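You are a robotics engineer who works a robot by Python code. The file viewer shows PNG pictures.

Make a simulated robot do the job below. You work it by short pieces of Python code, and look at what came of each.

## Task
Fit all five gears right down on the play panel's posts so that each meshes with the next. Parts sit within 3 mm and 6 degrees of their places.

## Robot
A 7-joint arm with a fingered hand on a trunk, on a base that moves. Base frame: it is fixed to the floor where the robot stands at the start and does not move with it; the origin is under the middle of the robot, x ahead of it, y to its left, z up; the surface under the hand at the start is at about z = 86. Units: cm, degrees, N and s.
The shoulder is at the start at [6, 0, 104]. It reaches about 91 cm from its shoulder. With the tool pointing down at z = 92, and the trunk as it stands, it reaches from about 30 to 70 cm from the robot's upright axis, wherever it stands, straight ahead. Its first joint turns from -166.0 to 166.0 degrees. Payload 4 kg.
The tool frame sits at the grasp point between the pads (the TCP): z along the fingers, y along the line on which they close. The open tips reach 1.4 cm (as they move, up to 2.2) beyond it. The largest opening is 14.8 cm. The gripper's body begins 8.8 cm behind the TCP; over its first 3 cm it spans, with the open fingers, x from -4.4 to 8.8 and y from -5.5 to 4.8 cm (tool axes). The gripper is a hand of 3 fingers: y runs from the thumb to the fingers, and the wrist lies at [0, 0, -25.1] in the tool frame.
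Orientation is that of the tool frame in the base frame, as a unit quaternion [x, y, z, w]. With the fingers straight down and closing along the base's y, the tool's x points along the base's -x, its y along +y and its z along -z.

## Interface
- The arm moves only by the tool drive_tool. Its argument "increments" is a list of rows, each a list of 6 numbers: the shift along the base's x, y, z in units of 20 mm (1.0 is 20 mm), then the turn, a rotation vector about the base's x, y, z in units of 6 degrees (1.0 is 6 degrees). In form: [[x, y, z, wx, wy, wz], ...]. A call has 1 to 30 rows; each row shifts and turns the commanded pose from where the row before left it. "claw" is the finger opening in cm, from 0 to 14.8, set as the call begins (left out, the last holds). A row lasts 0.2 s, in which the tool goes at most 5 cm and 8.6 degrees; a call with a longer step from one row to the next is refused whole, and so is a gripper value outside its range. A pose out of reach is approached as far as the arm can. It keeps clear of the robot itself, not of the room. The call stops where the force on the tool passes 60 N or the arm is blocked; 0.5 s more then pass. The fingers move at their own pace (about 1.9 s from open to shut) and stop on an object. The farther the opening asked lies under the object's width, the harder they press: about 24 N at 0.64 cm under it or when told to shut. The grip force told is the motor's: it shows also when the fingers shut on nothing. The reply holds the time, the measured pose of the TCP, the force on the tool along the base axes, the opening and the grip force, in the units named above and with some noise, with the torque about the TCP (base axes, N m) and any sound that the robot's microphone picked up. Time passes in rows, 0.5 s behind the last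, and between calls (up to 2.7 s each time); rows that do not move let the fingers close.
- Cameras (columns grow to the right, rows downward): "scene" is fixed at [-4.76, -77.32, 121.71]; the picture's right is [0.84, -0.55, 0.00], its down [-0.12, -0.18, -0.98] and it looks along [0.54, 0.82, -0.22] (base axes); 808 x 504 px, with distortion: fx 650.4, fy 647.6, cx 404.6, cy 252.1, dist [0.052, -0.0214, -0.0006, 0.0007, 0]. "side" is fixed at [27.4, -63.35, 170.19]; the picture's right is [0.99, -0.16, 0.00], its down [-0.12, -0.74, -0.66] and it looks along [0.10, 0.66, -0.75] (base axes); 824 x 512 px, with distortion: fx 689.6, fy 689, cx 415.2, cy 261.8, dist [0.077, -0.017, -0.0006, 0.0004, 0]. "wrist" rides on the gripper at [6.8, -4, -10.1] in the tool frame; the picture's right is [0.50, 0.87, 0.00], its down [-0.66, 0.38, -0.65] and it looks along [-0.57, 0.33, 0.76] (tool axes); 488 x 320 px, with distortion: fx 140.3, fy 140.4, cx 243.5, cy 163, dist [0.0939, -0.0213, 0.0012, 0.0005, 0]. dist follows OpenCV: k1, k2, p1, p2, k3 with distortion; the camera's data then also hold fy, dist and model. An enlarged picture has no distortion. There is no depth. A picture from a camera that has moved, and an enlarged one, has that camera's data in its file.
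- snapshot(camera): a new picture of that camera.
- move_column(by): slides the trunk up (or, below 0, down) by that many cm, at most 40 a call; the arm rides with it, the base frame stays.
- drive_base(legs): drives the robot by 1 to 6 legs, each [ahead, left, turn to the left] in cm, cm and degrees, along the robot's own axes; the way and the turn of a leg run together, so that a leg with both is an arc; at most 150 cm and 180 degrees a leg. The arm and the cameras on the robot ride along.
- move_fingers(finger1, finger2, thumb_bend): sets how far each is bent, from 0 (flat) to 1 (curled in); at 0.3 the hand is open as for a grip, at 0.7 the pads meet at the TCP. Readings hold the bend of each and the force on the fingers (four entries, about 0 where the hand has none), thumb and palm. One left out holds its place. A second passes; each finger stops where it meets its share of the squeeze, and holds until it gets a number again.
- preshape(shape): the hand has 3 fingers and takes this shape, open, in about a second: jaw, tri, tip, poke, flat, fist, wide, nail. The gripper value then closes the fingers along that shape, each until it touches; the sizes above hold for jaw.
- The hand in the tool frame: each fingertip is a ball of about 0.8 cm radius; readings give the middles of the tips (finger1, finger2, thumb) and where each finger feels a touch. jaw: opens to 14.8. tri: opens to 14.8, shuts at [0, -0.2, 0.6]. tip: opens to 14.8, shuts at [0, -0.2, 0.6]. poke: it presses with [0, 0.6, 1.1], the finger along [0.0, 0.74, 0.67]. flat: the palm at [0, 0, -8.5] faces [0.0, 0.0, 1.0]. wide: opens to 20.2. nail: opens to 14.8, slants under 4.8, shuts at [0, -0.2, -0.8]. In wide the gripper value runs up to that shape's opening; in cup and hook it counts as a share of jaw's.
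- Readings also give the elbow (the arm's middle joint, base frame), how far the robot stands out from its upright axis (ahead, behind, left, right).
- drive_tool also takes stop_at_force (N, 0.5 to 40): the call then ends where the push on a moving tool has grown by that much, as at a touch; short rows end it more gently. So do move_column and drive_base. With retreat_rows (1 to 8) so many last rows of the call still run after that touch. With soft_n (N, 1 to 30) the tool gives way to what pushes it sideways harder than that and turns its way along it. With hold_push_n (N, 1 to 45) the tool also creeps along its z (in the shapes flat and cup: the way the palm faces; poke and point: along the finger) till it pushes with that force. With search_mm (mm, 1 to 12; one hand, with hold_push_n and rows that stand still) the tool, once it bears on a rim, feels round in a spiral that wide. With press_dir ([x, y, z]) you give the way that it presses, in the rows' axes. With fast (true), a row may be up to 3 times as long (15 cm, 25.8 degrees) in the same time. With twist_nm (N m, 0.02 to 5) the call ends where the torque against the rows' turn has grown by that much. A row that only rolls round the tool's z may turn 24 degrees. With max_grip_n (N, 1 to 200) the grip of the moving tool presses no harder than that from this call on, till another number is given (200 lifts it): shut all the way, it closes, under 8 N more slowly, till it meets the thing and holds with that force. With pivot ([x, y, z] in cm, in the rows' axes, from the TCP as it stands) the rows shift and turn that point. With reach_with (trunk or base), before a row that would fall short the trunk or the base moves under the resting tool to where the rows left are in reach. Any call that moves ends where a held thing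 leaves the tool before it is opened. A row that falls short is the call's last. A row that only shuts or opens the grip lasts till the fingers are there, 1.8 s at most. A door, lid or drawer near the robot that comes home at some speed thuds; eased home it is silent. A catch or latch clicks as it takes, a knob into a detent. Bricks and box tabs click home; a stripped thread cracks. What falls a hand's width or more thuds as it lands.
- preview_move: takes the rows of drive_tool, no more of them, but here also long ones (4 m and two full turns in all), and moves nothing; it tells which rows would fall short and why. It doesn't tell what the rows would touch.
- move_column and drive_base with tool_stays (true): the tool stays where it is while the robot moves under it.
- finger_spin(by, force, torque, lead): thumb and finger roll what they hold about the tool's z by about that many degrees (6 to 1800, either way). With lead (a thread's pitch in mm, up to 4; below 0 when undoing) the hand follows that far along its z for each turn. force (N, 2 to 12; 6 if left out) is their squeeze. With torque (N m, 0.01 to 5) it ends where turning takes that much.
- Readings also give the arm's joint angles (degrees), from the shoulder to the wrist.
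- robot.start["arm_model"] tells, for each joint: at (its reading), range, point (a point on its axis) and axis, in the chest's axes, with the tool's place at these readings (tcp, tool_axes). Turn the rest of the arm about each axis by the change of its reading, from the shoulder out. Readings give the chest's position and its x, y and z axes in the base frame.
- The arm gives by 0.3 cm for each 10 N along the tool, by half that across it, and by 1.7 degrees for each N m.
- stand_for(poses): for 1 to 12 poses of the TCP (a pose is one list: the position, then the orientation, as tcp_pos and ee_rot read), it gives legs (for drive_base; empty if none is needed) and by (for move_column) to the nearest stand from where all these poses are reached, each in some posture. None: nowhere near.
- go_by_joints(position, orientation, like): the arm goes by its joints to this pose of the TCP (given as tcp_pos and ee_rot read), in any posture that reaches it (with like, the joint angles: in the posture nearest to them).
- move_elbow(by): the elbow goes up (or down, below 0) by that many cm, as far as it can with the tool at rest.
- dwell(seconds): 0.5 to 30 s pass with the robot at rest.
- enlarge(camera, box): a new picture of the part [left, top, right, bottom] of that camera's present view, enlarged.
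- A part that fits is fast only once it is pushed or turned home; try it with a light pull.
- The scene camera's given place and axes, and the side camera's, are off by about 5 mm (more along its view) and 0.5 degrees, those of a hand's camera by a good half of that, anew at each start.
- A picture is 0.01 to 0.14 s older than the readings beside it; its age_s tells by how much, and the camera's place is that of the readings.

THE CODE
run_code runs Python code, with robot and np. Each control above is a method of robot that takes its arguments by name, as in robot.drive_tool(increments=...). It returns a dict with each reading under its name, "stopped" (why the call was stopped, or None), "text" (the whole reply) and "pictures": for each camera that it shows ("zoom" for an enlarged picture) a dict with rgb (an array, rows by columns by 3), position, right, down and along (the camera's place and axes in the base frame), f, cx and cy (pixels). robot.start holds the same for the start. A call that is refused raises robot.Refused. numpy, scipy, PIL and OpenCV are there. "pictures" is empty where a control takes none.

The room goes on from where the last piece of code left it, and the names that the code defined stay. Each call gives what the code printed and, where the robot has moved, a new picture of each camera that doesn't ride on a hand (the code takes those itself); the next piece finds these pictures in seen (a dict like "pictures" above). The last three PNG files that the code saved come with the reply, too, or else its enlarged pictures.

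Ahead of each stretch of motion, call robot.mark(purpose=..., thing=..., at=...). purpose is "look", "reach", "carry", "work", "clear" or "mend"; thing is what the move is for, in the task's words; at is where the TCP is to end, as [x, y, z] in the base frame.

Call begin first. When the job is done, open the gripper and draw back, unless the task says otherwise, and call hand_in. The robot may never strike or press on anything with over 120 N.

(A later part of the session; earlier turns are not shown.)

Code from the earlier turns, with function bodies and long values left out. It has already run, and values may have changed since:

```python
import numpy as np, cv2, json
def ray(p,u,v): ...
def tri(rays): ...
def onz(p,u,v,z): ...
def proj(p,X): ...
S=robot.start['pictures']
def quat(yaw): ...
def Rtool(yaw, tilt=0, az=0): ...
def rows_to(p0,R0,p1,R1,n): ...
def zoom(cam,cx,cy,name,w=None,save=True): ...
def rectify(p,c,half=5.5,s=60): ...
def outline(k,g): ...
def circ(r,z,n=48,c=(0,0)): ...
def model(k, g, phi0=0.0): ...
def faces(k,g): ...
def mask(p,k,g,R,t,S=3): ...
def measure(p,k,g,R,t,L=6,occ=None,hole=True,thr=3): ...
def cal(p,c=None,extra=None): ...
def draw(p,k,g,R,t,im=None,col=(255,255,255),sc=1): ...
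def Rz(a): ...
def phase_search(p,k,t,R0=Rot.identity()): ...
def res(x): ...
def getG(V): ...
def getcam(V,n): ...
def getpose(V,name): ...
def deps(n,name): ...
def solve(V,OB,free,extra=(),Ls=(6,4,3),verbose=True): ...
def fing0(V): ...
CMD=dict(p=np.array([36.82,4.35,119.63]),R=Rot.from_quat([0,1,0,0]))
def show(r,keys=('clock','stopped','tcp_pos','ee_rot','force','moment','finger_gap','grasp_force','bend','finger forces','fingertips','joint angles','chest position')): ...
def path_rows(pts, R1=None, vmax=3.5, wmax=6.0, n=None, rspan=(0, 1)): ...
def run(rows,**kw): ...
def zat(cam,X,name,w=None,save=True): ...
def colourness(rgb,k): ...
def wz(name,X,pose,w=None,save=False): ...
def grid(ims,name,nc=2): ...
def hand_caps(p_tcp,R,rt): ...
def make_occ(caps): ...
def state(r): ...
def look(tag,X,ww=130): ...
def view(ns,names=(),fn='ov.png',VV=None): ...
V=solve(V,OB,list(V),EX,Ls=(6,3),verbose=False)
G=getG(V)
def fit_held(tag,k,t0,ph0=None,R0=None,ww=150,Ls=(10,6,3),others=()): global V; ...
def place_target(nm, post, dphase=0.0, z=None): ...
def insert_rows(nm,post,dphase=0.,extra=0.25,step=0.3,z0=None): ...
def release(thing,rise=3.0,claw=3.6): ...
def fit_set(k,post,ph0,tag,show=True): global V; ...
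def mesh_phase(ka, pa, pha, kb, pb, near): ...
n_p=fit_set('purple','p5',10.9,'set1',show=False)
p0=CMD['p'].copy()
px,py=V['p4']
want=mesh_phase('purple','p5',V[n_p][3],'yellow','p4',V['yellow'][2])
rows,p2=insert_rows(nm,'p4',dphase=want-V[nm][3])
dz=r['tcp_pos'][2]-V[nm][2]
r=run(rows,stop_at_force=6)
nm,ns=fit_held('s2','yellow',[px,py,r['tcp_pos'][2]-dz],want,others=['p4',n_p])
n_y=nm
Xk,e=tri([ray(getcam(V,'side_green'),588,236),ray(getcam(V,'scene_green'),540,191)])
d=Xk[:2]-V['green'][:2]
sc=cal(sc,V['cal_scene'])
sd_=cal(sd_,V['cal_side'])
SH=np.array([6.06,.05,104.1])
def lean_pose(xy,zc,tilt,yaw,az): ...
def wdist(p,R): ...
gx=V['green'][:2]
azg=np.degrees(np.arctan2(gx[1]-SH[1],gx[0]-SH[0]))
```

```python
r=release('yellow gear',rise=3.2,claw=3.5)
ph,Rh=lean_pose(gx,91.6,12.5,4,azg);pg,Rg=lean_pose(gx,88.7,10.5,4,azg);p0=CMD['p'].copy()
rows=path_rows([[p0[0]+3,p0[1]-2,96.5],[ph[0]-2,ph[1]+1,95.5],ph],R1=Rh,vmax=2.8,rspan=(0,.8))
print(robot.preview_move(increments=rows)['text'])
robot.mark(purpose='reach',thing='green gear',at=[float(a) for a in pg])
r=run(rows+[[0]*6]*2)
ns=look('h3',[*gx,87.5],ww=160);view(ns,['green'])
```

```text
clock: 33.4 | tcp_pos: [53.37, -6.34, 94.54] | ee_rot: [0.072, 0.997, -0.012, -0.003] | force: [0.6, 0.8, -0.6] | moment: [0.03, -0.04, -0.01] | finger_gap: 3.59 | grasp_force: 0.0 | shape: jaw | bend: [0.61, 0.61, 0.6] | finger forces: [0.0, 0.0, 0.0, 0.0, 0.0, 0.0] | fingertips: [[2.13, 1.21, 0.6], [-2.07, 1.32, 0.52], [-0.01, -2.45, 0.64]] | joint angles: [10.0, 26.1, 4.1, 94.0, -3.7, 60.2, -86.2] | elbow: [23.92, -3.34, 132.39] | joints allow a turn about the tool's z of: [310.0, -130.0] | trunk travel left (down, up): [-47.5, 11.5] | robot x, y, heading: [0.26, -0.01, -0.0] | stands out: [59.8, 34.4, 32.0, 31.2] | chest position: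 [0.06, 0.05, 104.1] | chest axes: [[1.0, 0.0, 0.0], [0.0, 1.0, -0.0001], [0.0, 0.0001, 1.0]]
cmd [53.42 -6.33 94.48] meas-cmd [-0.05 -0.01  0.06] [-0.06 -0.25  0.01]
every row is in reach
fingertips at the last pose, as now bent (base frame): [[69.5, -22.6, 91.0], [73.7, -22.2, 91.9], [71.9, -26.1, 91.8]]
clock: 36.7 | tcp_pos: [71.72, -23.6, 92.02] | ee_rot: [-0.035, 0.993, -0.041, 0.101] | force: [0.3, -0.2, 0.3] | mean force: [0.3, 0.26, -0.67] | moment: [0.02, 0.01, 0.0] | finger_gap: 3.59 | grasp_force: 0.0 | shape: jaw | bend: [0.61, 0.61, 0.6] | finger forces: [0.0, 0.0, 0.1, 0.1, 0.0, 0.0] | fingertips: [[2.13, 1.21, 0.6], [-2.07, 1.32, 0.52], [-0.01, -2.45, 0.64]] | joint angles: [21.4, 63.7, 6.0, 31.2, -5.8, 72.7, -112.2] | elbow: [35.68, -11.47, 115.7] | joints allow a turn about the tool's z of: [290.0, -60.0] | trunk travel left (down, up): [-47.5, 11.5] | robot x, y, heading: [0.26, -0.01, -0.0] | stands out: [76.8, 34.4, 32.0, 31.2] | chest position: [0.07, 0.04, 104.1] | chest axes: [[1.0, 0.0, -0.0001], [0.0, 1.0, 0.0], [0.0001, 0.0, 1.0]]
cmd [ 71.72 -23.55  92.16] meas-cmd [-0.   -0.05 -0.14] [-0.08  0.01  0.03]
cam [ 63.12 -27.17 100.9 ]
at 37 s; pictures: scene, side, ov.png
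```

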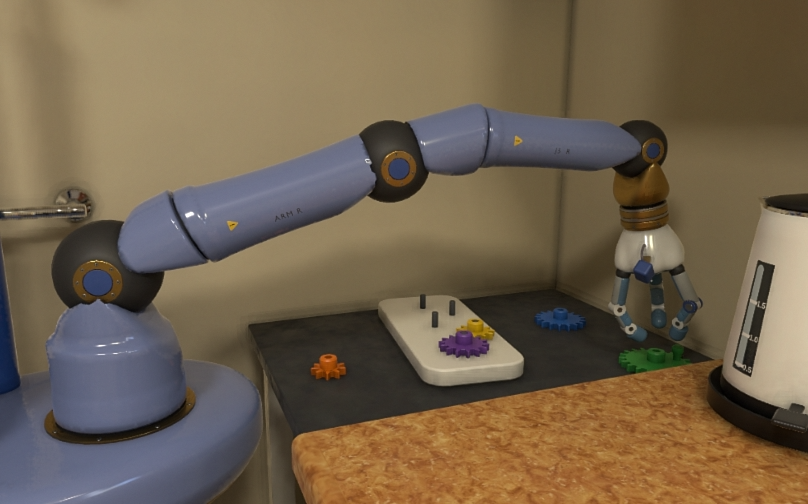

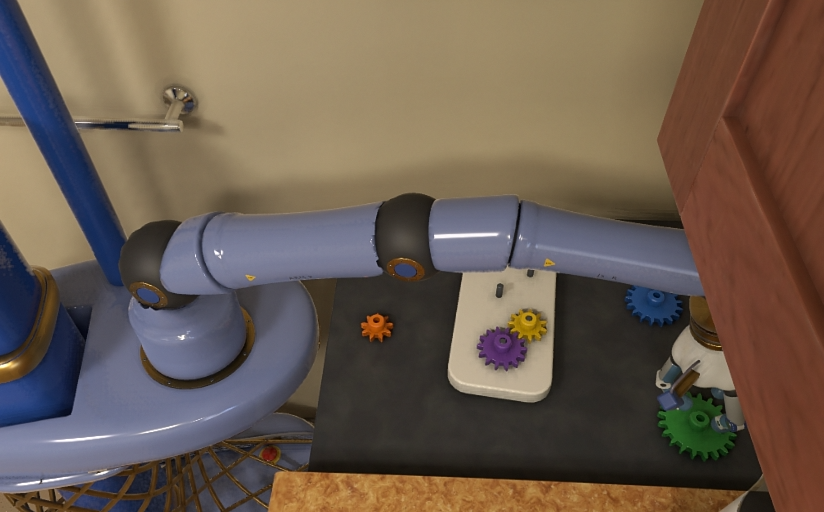

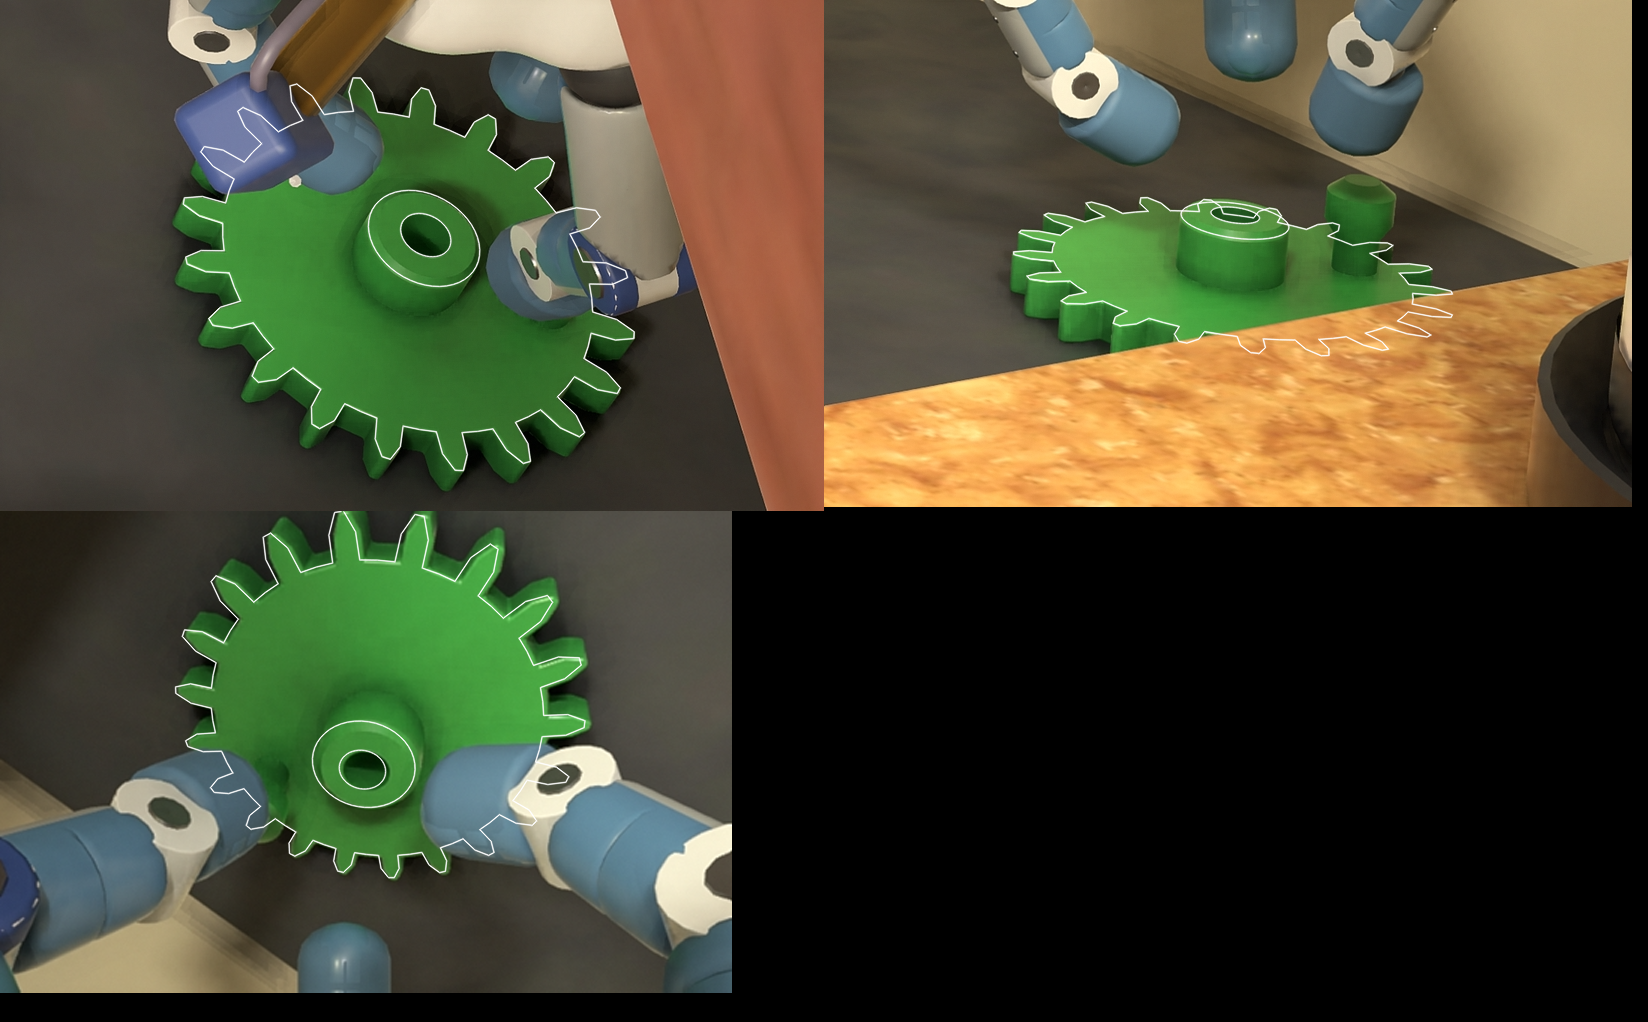

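```python
pg,Rg=lean_pose(gx,88.76,10.3,4,azg)
robot.mark(purpose='reach',thing='green gear',at=[float(a) for a in pg])
r=run(path_rows([pg],R1=Rg,n=7),stop_at_force=3)
if not r['stopped']:
    r=run([[0,0,-.02,0,0,0]]*2+[[0]*6]*3,claw=0,max_grip_n=3)
ns=look('g3',[*gx,87.5],ww=160);view(ns,['green'])
```

```text
clock: 38.5 | tcp_pos: [71.65, -23.53, 89.18] | ee_rot: [-0.034, 0.995, -0.033, 0.085] | force: [-0.1, -0.2, 0.1] | moment: [0.02, 0.01, 0.01] | finger_gap: 3.59 | grasp_force: 0.0 | shape: jaw | bend: [0.61, 0.61, 0.6] | finger forces: [0.0, 0.0, 0.1, 0.0, 0.0, 0.0] | fingertips: [[2.13, 1.21, 0.6], [-2.07, 1.32, 0.52], [-0.01, -2.45, 0.64]] | joint angles: [21.1, 68.4, 6.0, 26.5, -5.8, 74.7, -112.4] | elbow: [36.22, -11.4, 112.92] | joints allow a turn about the tool's z of: [290.0, -60.0] | trunk travel left (down, up): [-47.5, 11.5] | robot x, y, heading: [0.26, -0.01, -0.0] | stands out: [77.0, 34.4, 32.0, 31.2] | chest position: [0.07, 0.04, 104.1] | chest axes: [[1.0, 0.0, -0.0001], [0.0, 1.0, 0.0], [0.0001, 0.0, 1.0]]
cmd [ 71.74 -23.56  89.32] meas-cmd [-0.09  0.03 -0.14] [ 0.05 -0.19 -0.08]
clock: 40.2 | tcp_pos: [71.65, -23.56, 89.16] | ee_rot: [-0.034, 0.995, -0.034, 0.087] | force: [-0.9, 0.3, 3.7] | mean force: [-0.24, -0.13, 1.76] | moment: [-0.03, 0.02, -0.01] | finger_gap: 1.74 | grasp_force: 3.7 | shape: jaw | bend: [0.64, 0.66, 0.66] | finger forces: [2.8, 2.0, 0.0, 0.0, 3.0, 0.1] | fingertips: [[1.56, 0.88, 0.62], [-1.36, 0.74, 0.51], [-0.03, -1.52, 0.59]] | touch: [[0.95, 0.73, 0.65], [-1.0, 0.67, 1.03], [0.03, -1.12, 0.94]] | joint angles: [21.2, 68.3, 6.0, 26.8, -5.8, 74.4, -112.4] | elbow: [36.51, -11.4, 113.21] | joints allow a turn about the tool's z of: [290.0, -60.0] | trunk travel left (down, up): [-47.5, 11.5] | robot x, y, heading: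 [0.26, -0.01, -0.0] | stands out: [76.5, 34.4, 32.0, 31.2] | chest position: [0.05, 0.04, 104.1] | chest axes: [[1.0, 0.0, 0.0001], [0.0, 1.0, 0.0], [-0.0001, 0.0, 1.0]]
cmd [ 71.74 -23.56  89.24] meas-cmd [-0.09  0.   -0.08] [-0.06 -0.42 -0.08]
cam [ 63.45 -27.37  98.44]
at 40 s; pictures: scene, side, ov.png
```

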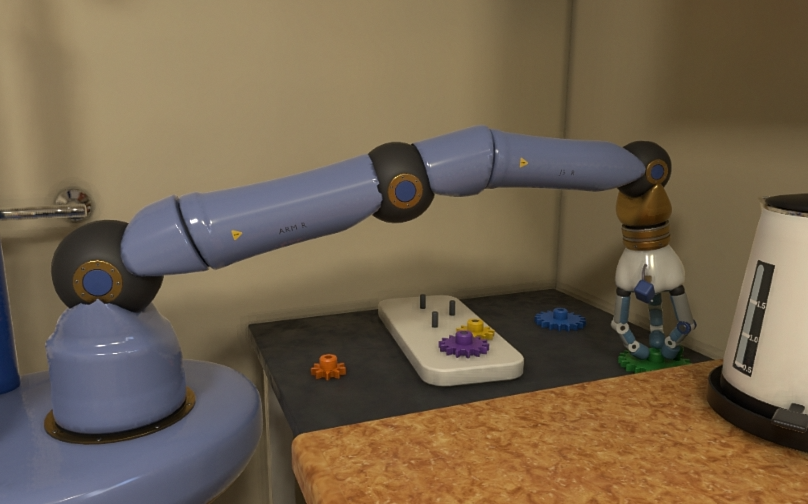

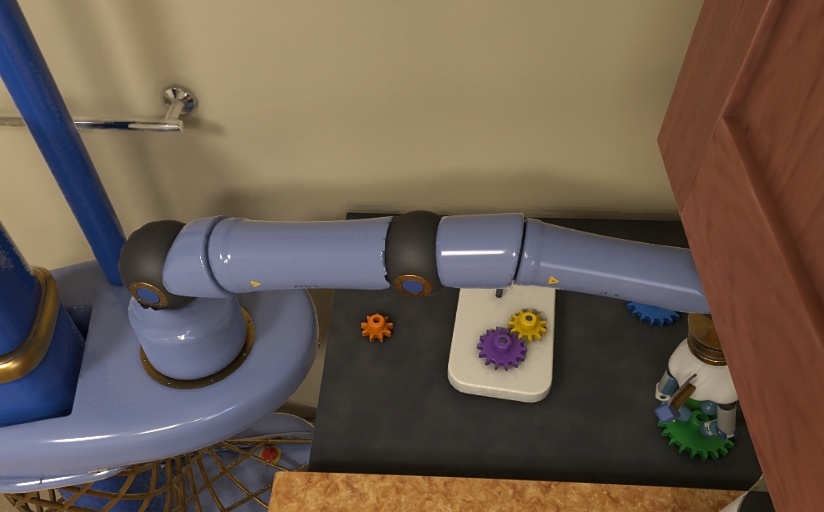

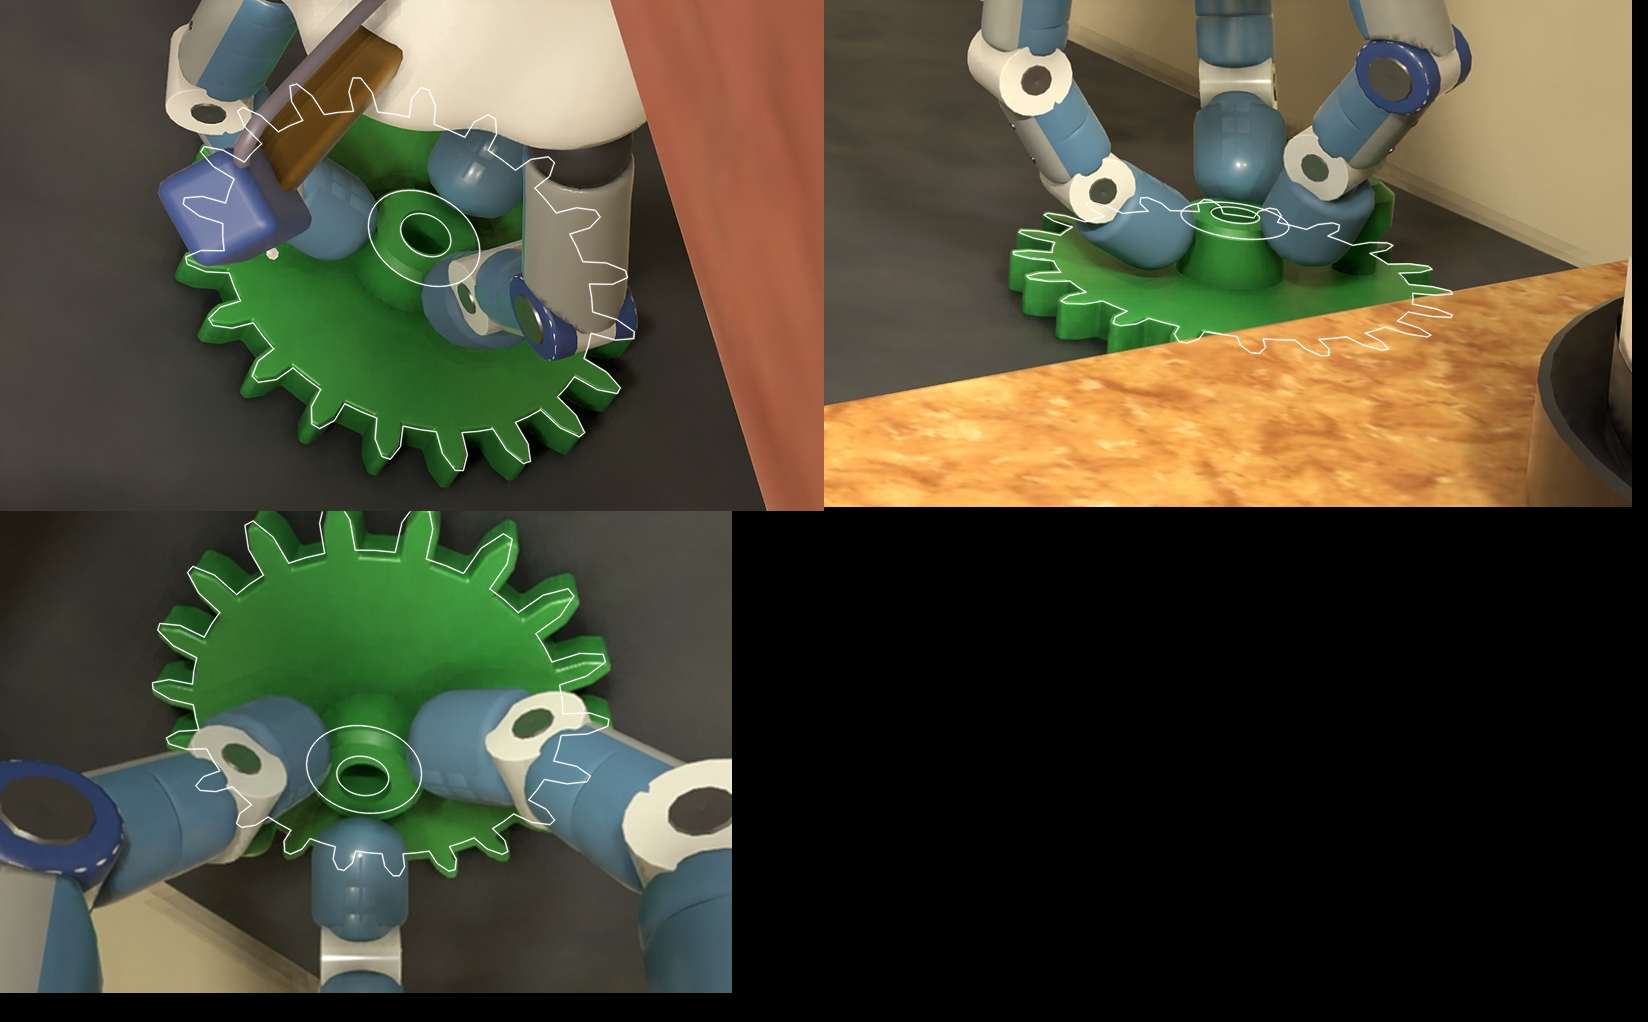

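```python
def drag_rows(xy,az,t0,z0,d,yaw,z1=88.3,n=10):
    u=np.array([np.cos(np.radians(az)),np.sin(np.radians(az))]);rows=[];p,R=CMD['p'],CMD['R']
    for i in range(1,n+1):
        t=i/n;e=3*t*t-2*t**3
        p1,R1=lean_pose(xy-u*d*e,z0+(z1-z0)*e,t0*(1-e),yaw,az)
        rows+=rows_to(p,R,p1,R1,1);p,R=p1,R1
    return rows,p,R
rows,pe,Re=drag_rows(gx,azg,10.3,88.68,5.3,4)
print(pe,wdist(pe,Re),robot.preview_move(increments=rows)['text'])
robot.mark(purpose='carry',thing='green gear',at=[float(a) for a in pe])
r=run([[0]*6]+rows,claw=2.25,stop_at_force=8)
nm,ns=fit_held('d3','green',[pe[0]+.15,pe[1]-.05,V['zt'][0]],V['green'][2],ww=170)
```

```text
[ 66.84886844 -21.80329555  88.87      ] 65.34730256779837 every row is in reach
fingertips at the last pose, as now bent (base frame): [[65.1, -21.1, 88.2], [68.1, -21.0, 88.3], [66.9, -23.4, 88.2]]
clock: 43.8 | tcp_pos: [66.62, -21.91, 88.83] | ee_rot: [-0.034, 0.999, -0.001, 0.0] | force: [0.2, 1.2, -0.7] | moment: [-0.01, -0.01, 0.01] | finger_gap: 2.46 | grasp_force: 0.1 | shape: jaw | bend: [0.63, 0.65, 0.63] | finger forces: [0.3, 0.7, 0.0, 0.1, 0.2, 0.1] | fingertips: [[1.71, 1.13, 0.62], [-1.67, 0.88, 0.5], [-0.03, -1.91, 0.57]] | touch: [[1.03, 0.7, 0.62], [-0.89, 0.59, 0.42], -] | joint angles: [21.5, 64.6, 6.1, 34.1, -5.6, 81.3, -112.0] | elbow: [36.02, -11.27, 115.02] | joints allow a turn about the tool's z of: [290.0, -60.0] | trunk travel left (down, up): [-47.5, 11.5] | robot x, y, heading: [0.26, -0.01, -0.0] | stands out: [72.4, 34.4, 32.0, 31.2] | chest position: [0.08, 0.04, 104.1] | chest axes: [[1.0, 0.0, -0.0002], [0.0, 1.0, 0.0], [0.0002, 0.0, 1.0]]
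cmd [ 66.85 -21.8   88.87] meas-cmd [-0.23 -0.11 -0.04] [-0.11 -0.   -0.1 ]
cam [ 60.17 -26.24  98.99]
side_d3/green@d3 203/218 0.22; scene_d3/green@d3 111/171 0.13; w_d3/green@d3 195/210 0.13
green@d3 [ 6.6713e+01 -2.1810e+01  8.6037e+01  7.0320e+00 -3.7000e-02  8.0000e-03] [0.01 0.01 0.   0.05 0.09 0.08]
pose_d3 [ 0.025  0.003 -0.002  0.043  0.042 -0.127] [0.09 0.09 0.07 0.02 0.02 0.02]
at 44 s; pictures: scene, side, ov.png
```

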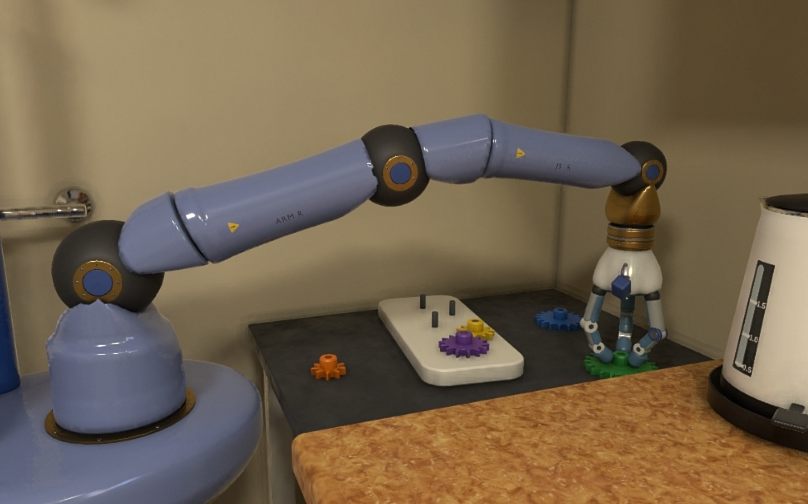

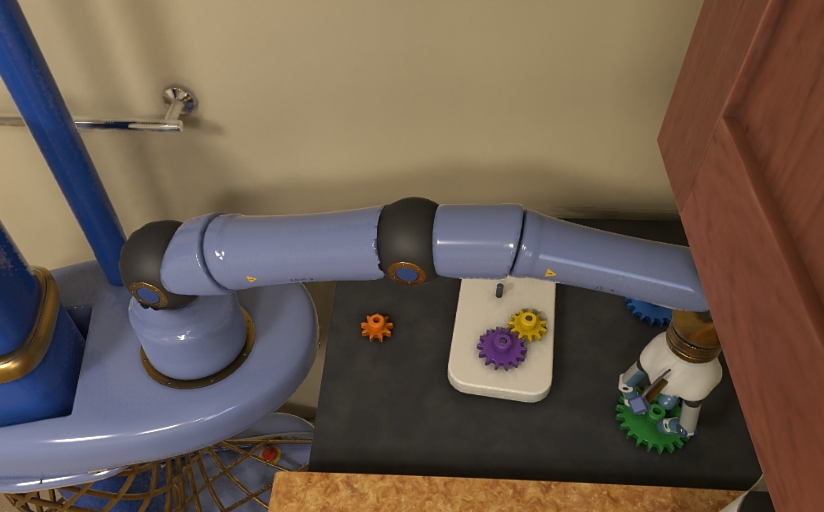

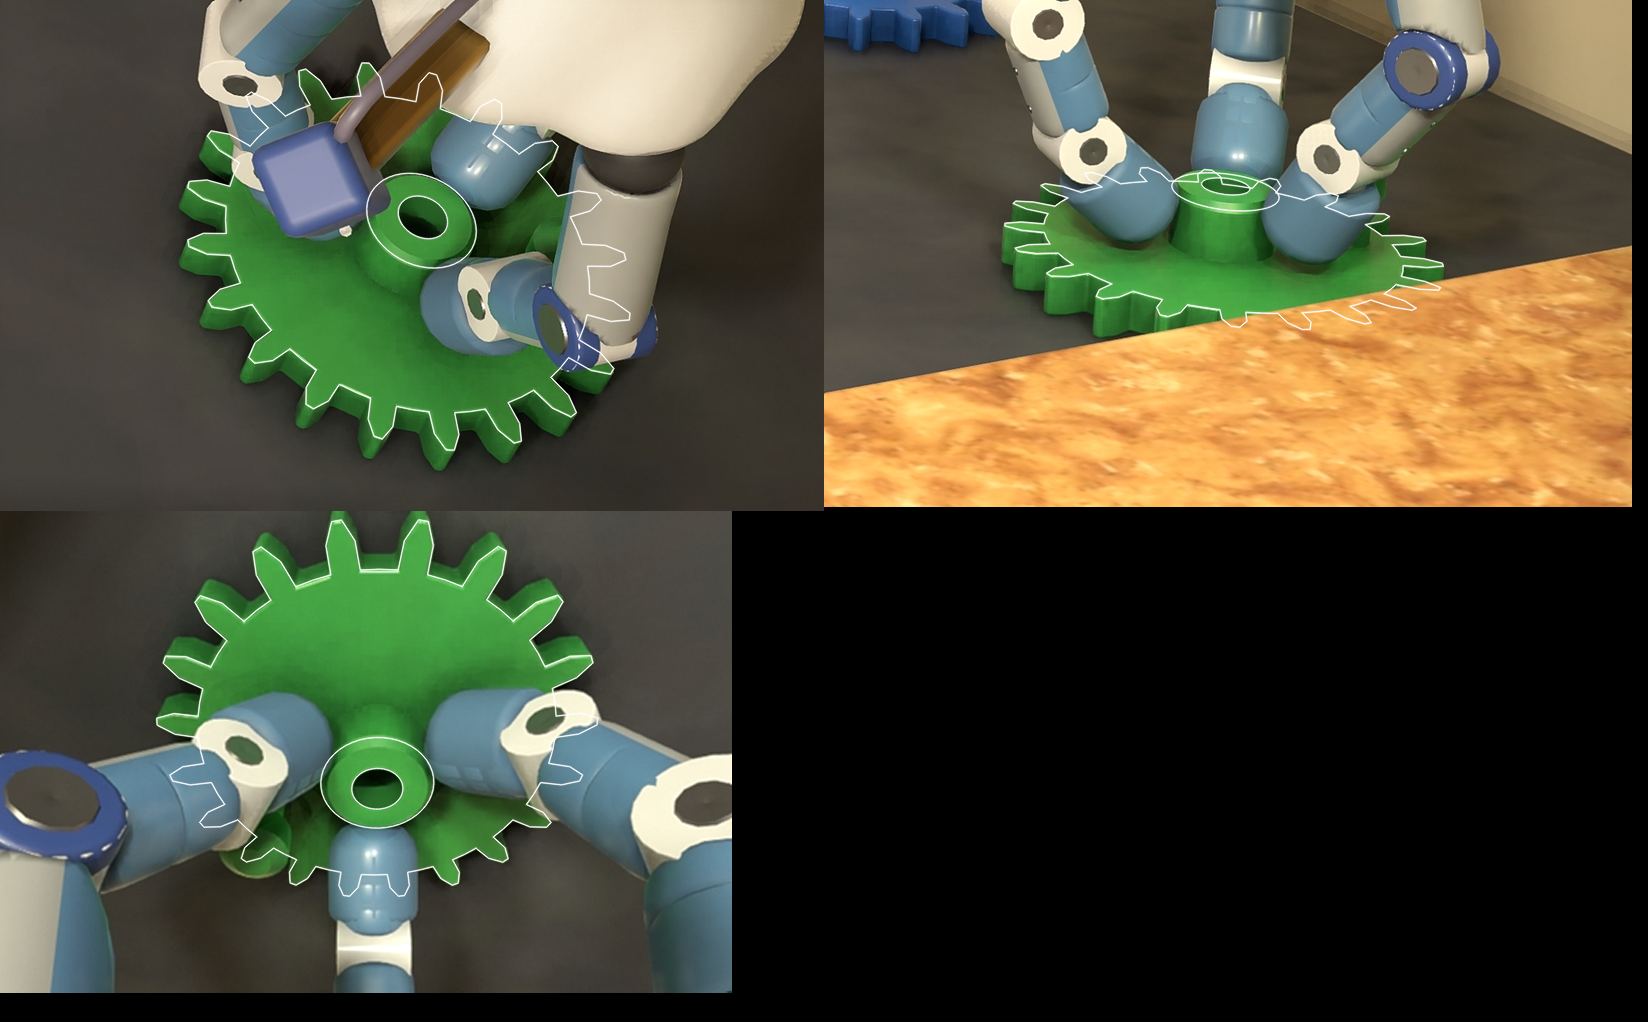

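```python
ph_g=V[nm][3]
n_y=fit_set('yellow','p4',V[n_y][3],'set3',show=False);n_p=fit_set('purple','p5',V[n_p][3],'set3',show=False)
want=mesh_phase('yellow','p4',V[n_y][3],'green','p3',ph_g);print('want',want)
p0=CMD['p'].copy();px,py=V['p3']
robot.mark(purpose='carry',thing='green gear',at=[float(px),float(py),91.5])
r=run([[0]*6]*3,claw=0,max_grip_n=14)
ff=np.array(r['finger forces'])[[0,1,4]]
if ff.min()>7:
    rows=path_rows([[p0[0]-.8,p0[1]+.3,95],[p0[0]-4,p0[1]+2.5,98],[px,py,98.5],[px,py,94.5]],R1=Rz(want-ph_g-.8)*CMD['R'],vmax=2.8)+[[0]*6]*2
    pv=robot.preview_move(increments=rows)['text'];print(pv)
    if pv.startswith('every'):
        r=run(rows)
        nm,ns=fit_held('c3','green',[px,py,94.5-2.75],want,ww=175,others=['p3',n_y])
        print('off post',V[nm][:2]-V['p3'],'above top',V[nm][2]-V['zp'][0]-G['ph'],'phase err',V[nm][3]-want)
```

```text
yellow@set3 off [-0.011 -0.035  0.034] phase 0.47 tilt [-0.02  0.03]
purple@set3 off [0.042 0.022 0.042] phase 10.92 tilt [-0.12  0.06]
want 1.5256059931653283
clock: 44.9 | tcp_pos: [66.62, -21.9, 88.83] | ee_rot: [-0.034, 0.999, -0.001, 0.0] | force: [-0.8, -0.3, 0.5] | mean force: [0.09, 0.07, -0.03] | moment: [-0.02, 0.01, -0.01] | finger_gap: 2.1 | grasp_force: 10.5 | shape: jaw | bend: [0.65, 0.65, 0.65] | finger forces: [7.8, 7.3, 0.0, 0.0, 6.9, 0.1] | fingertips: [[1.56, 0.92, 0.47], [-1.65, 0.78, 0.48], [0.02, -1.5, 0.51]] | touch: [[1.1, 0.67, 0.48], [-1.04, 0.69, 0.52], [0.01, -0.88, 0.49]] | joint angles: [21.5, 64.6, 6.1, 34.1, -5.6, 81.4, -112.0] | elbow: [36.02, -11.27, 115.02] | joints allow a turn about the tool's z of: [290.0, -60.0] | trunk travel left (down, up): [-47.5, 11.5] | robot x, y, heading: [0.26, -0.01, -0.0] | stands out: [72.3, 34.4, 32.0, 31.2] | chest position: [0.08, 0.04, 104.1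] | chest axes: [[1.0, 0.0, -0.0002], [0.0, 1.0, 0.0], [0.0002, 0.0, 1.0]]
cmd [ 66.85 -21.8   88.87] meas-cmd [-0.23 -0.1  -0.04] [-0.11 -0.   -0.1 ]
at 45 s; pictures: scene, side, 178_zoom.png, 179_zoom.png, 180_zoom.png
```

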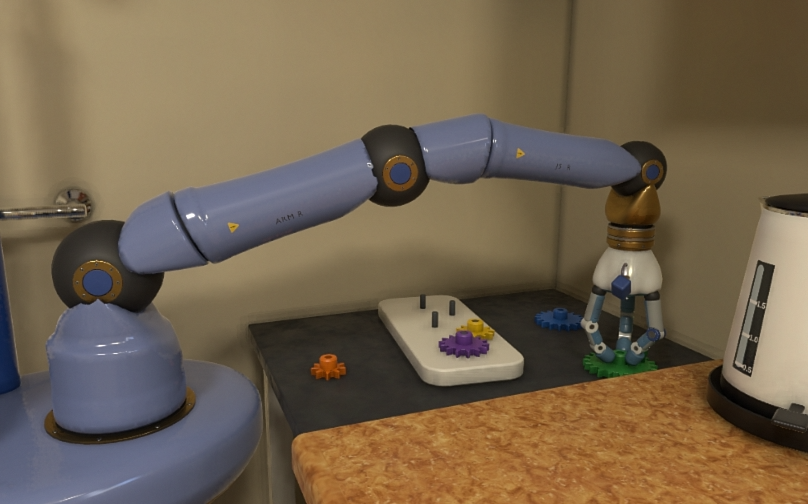

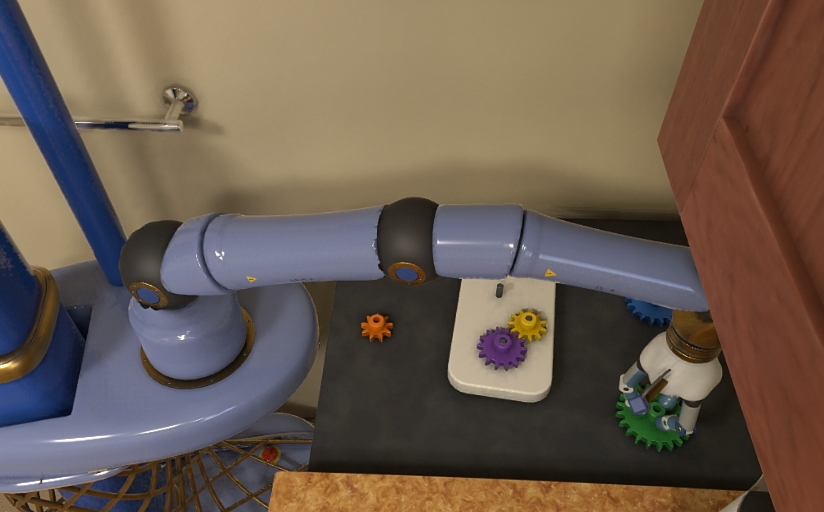

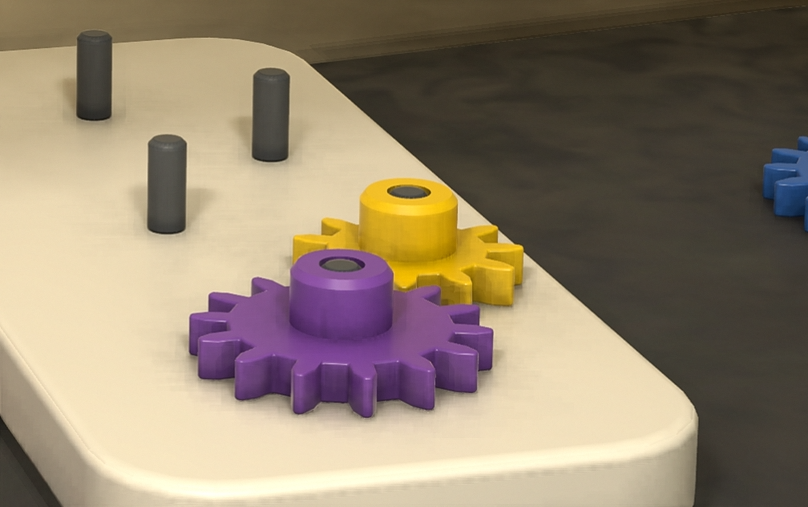

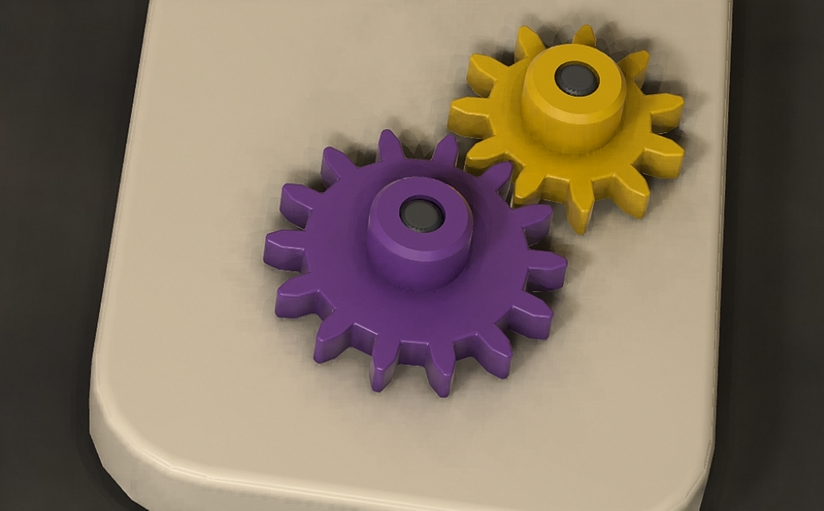

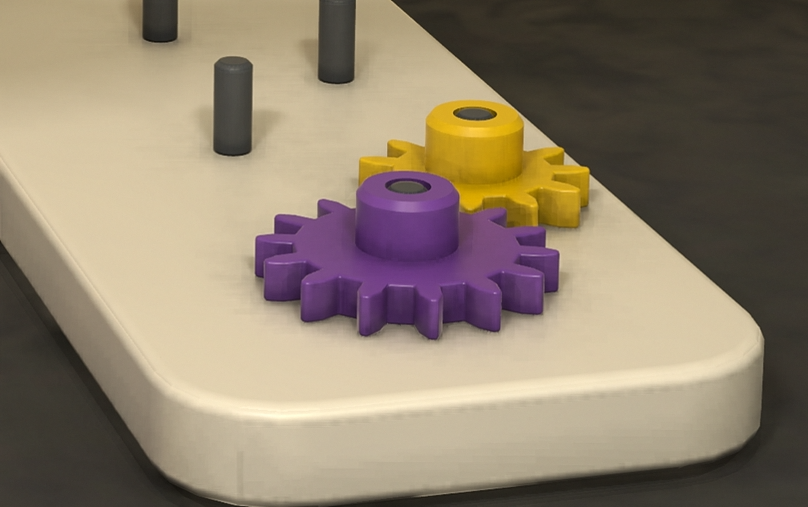

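```python
rows=path_rows([[p0[0]-.8,p0[1]+.3,95],[p0[0]-4,p0[1]+2.5,98],[px,py,98.5],[px,py,94.5]],R1=Rz(want-ph_g)*CMD['R'],vmax=2.8)+[[0]*6]*2
pv=robot.preview_move(increments=rows)['text'];print(pv)
if pv.startswith('every'):
    r=run(rows)
    nm,ns=fit_held('c3','green',[px,py,94.5-2.75],want,ww=175,others=['p3',n_y])
    print('off post',V[nm][:2]-V['p3'],'above top',V[nm][2]-V['zp'][0]-G['ph'],'phase err',V[nm][3]-want)
```

```text
every row is in reach
fingertips at the last pose, as now bent (base frame): [[49.1, 1.2, 94.0], [52.3, 1.0, 94.0], [50.6, -1.3, 94.0]]
clock: 49.0 | tcp_pos: [50.61, 0.24, 94.51] | ee_rot: [0.013, 1.0, 0.0, -0.001] | force: [0.3, 0.3, -0.3] | mean force: [0.29, -0.31, -0.44] | moment: [-0.05, -0.02, 0.0] | finger_gap: 2.05 | grasp_force: 14.1 | shape: jaw | bend: [0.65, 0.65, 0.65] | finger forces: [11.3, 11.6, 0.0, 0.0, 10.3, 0.1] | fingertips: [[1.56, 0.76, 0.49], [-1.5, 0.82, 0.54], [0.01, -1.44, 0.51]] | touch: [[1.14, 0.75, 0.47], [-1.05, 0.6, 0.54], [-0.1, -0.93, 0.51]] | joint angles: [7.6, 21.3, 9.8, 101.9, -4.2, 57.1, -84.7] | elbow: [21.58, -1.25, 134.15] | joints allow a turn about the tool's z of: [310.0, -130.0] | trunk travel left (down, up): [-47.5, 11.5] | robot x, y, heading: [0.26, -0.01, -0.0] | stands out: [56.4, 34.4, 32.0, 31.2] | chest position: [0.07, 0.05, 104.1] | chest axes: [[1.0, 0.0, -0.0001], [0.0, 1.0, -0.0001], [0.0001, 0.0001, 1.0]]
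cmd [50.77  0.25 94.5 ] meas-cmd [-0.16 -0.01  0.01] [0.   0.11 0.02]
cam [ 43.71  -3.45 104.71]
side_c3/green@c3 212/213 0.19; scene_c3/green@c3 139/145 0.20; w_c3/green@c3 205/218 0.21
green@c3 [50.675  0.552 91.785 -0.731 -0.652 -0.143] [0.   0.01 0.01 0.05 0.07 0.07]
pose_c3 [-0.02   0.041  0.019 -0.015 -0.009 -0.173] [0.09 0.09 0.07 0.02 0.02 0.02]
off post [-0.09204445  0.29974964] above top 0.6043567783708381 phase err -2.2570734206754475
at 49 s; pictures: scene, side, ov.png
```

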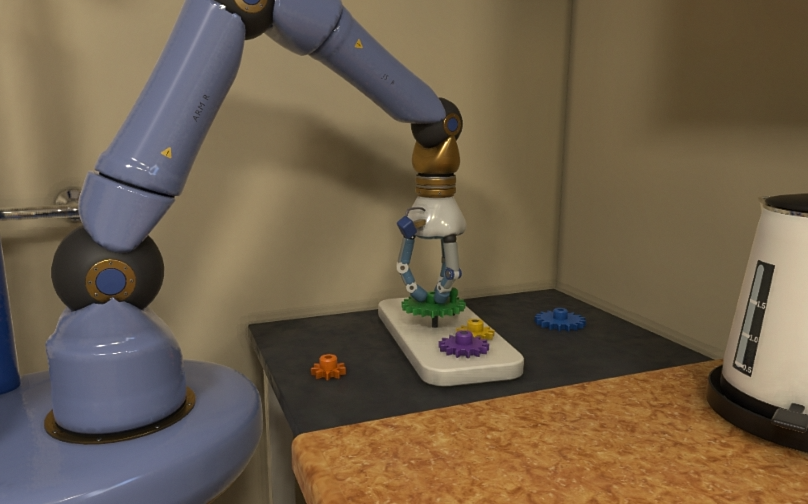

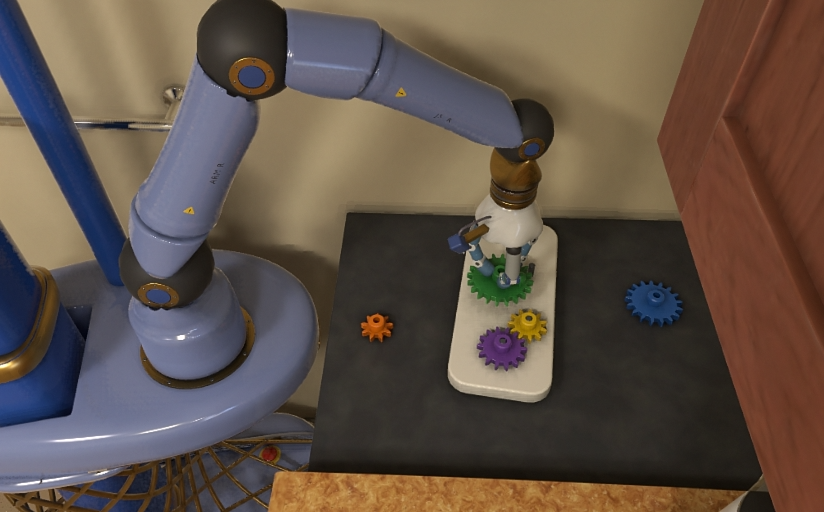

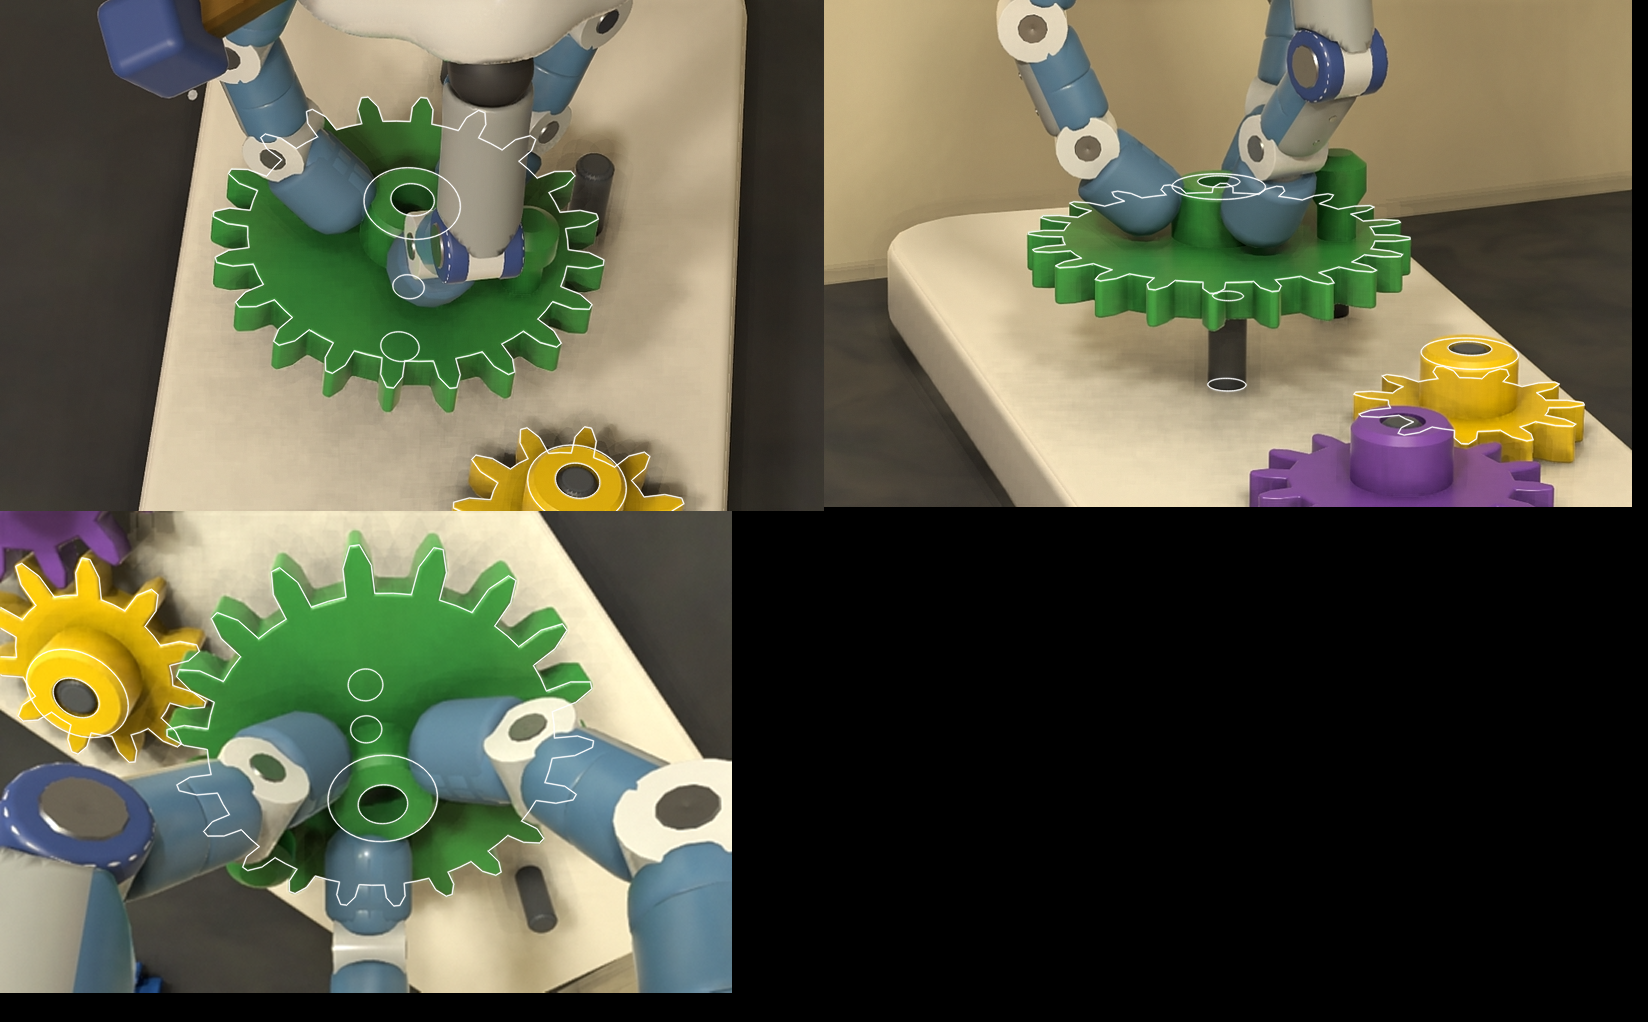

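```python
rows,p2=insert_rows(nm,'p3',dphase=want-V[nm][3],z0=V['zp'][0]+G['ph']+.35)
dz=r['tcp_pos'][2]-V[nm][2]
robot.mark(purpose='carry',thing='green gear',at=[float(a) for a in p2])
r=run(rows,stop_at_force=6)
nm,ns=fit_held('s3','green',[px,py,r['tcp_pos'][2]-dz],want,ww=175,others=['p3',n_y])
print('off post',V[nm][:2]-V['p3'],'above panel',V[nm][2]-V['zp'][0])
```

```text
clock: 52.3 | tcp_pos: [50.81, -0.09, 91.48] | ee_rot: [-0.006, 1.0, 0.004, 0.0] | force: [-0.5, -0.4, 1.8] | moment: [0.01, 0.01, 0.01] | finger_gap: 2.04 | grasp_force: 14.3 | shape: jaw | bend: [0.65, 0.65, 0.66] | finger forces: [13.1, 12.7, 0.0, 0.0, 10.2, 0.1] | fingertips: [[1.49, 0.83, 0.56], [-1.5, 0.82, 0.54], [0.01, -1.44, 0.51]] | touch: [[1.12, 0.73, 0.49], [-1.02, 0.59, 0.58], [0.02, -0.9, 0.52]] | joint angles: [8.4, 24.1, 10.0, 103.6, -4.6, 52.8, -87.0] | elbow: [23.09, -1.69, 132.99] | joints allow a turn about the tool's z of: [310.0, -130.0] | trunk travel left (down, up): [-47.5, 11.5] | robot x, y, heading: [0.26, -0.01, -0.0] | stands out: [56.5, 34.4, 32.0, 31.2] | chest position: [0.06, 0.05, 104.1] | chest axes: [[1.0, 0.0, 0.0], [0.0, 1.0, -0.0001], [0.0, 0.0001, 1.0]] | stopped in row 12: the force on the tool changed by as much as was asked; the commanded pose now lies on the row's line, as far along as the tool got
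cmd [ 5.088e+01 -7.000e-02  9.126e+01] meas-cmd [-0.07 -0.02  0.22] [-0.19 -0.17 -0.06]
cam [ 44.01  -4.12 101.47]
side_s3/green@s3 204/222 0.24; scene_s3/green@s3 133/146 0.22; w_s3/green@s3 198/216 0.24
green@s3 [ 5.0813e+01  2.5900e-01  8.8839e+01  1.4030e+00 -4.6000e-02  3.1000e-02] [0.   0.01 0.01 0.05 0.07 0.07]
pose_s3 [ 0.034 -0.032  0.05  -0.     0.027  0.038] [0.09 0.09 0.07 0.02 0.02 0.02]
off post [0.04591862 0.00712231] above panel 0.04266134710837832
at 52 s; pictures: scene, side, ov.png
```

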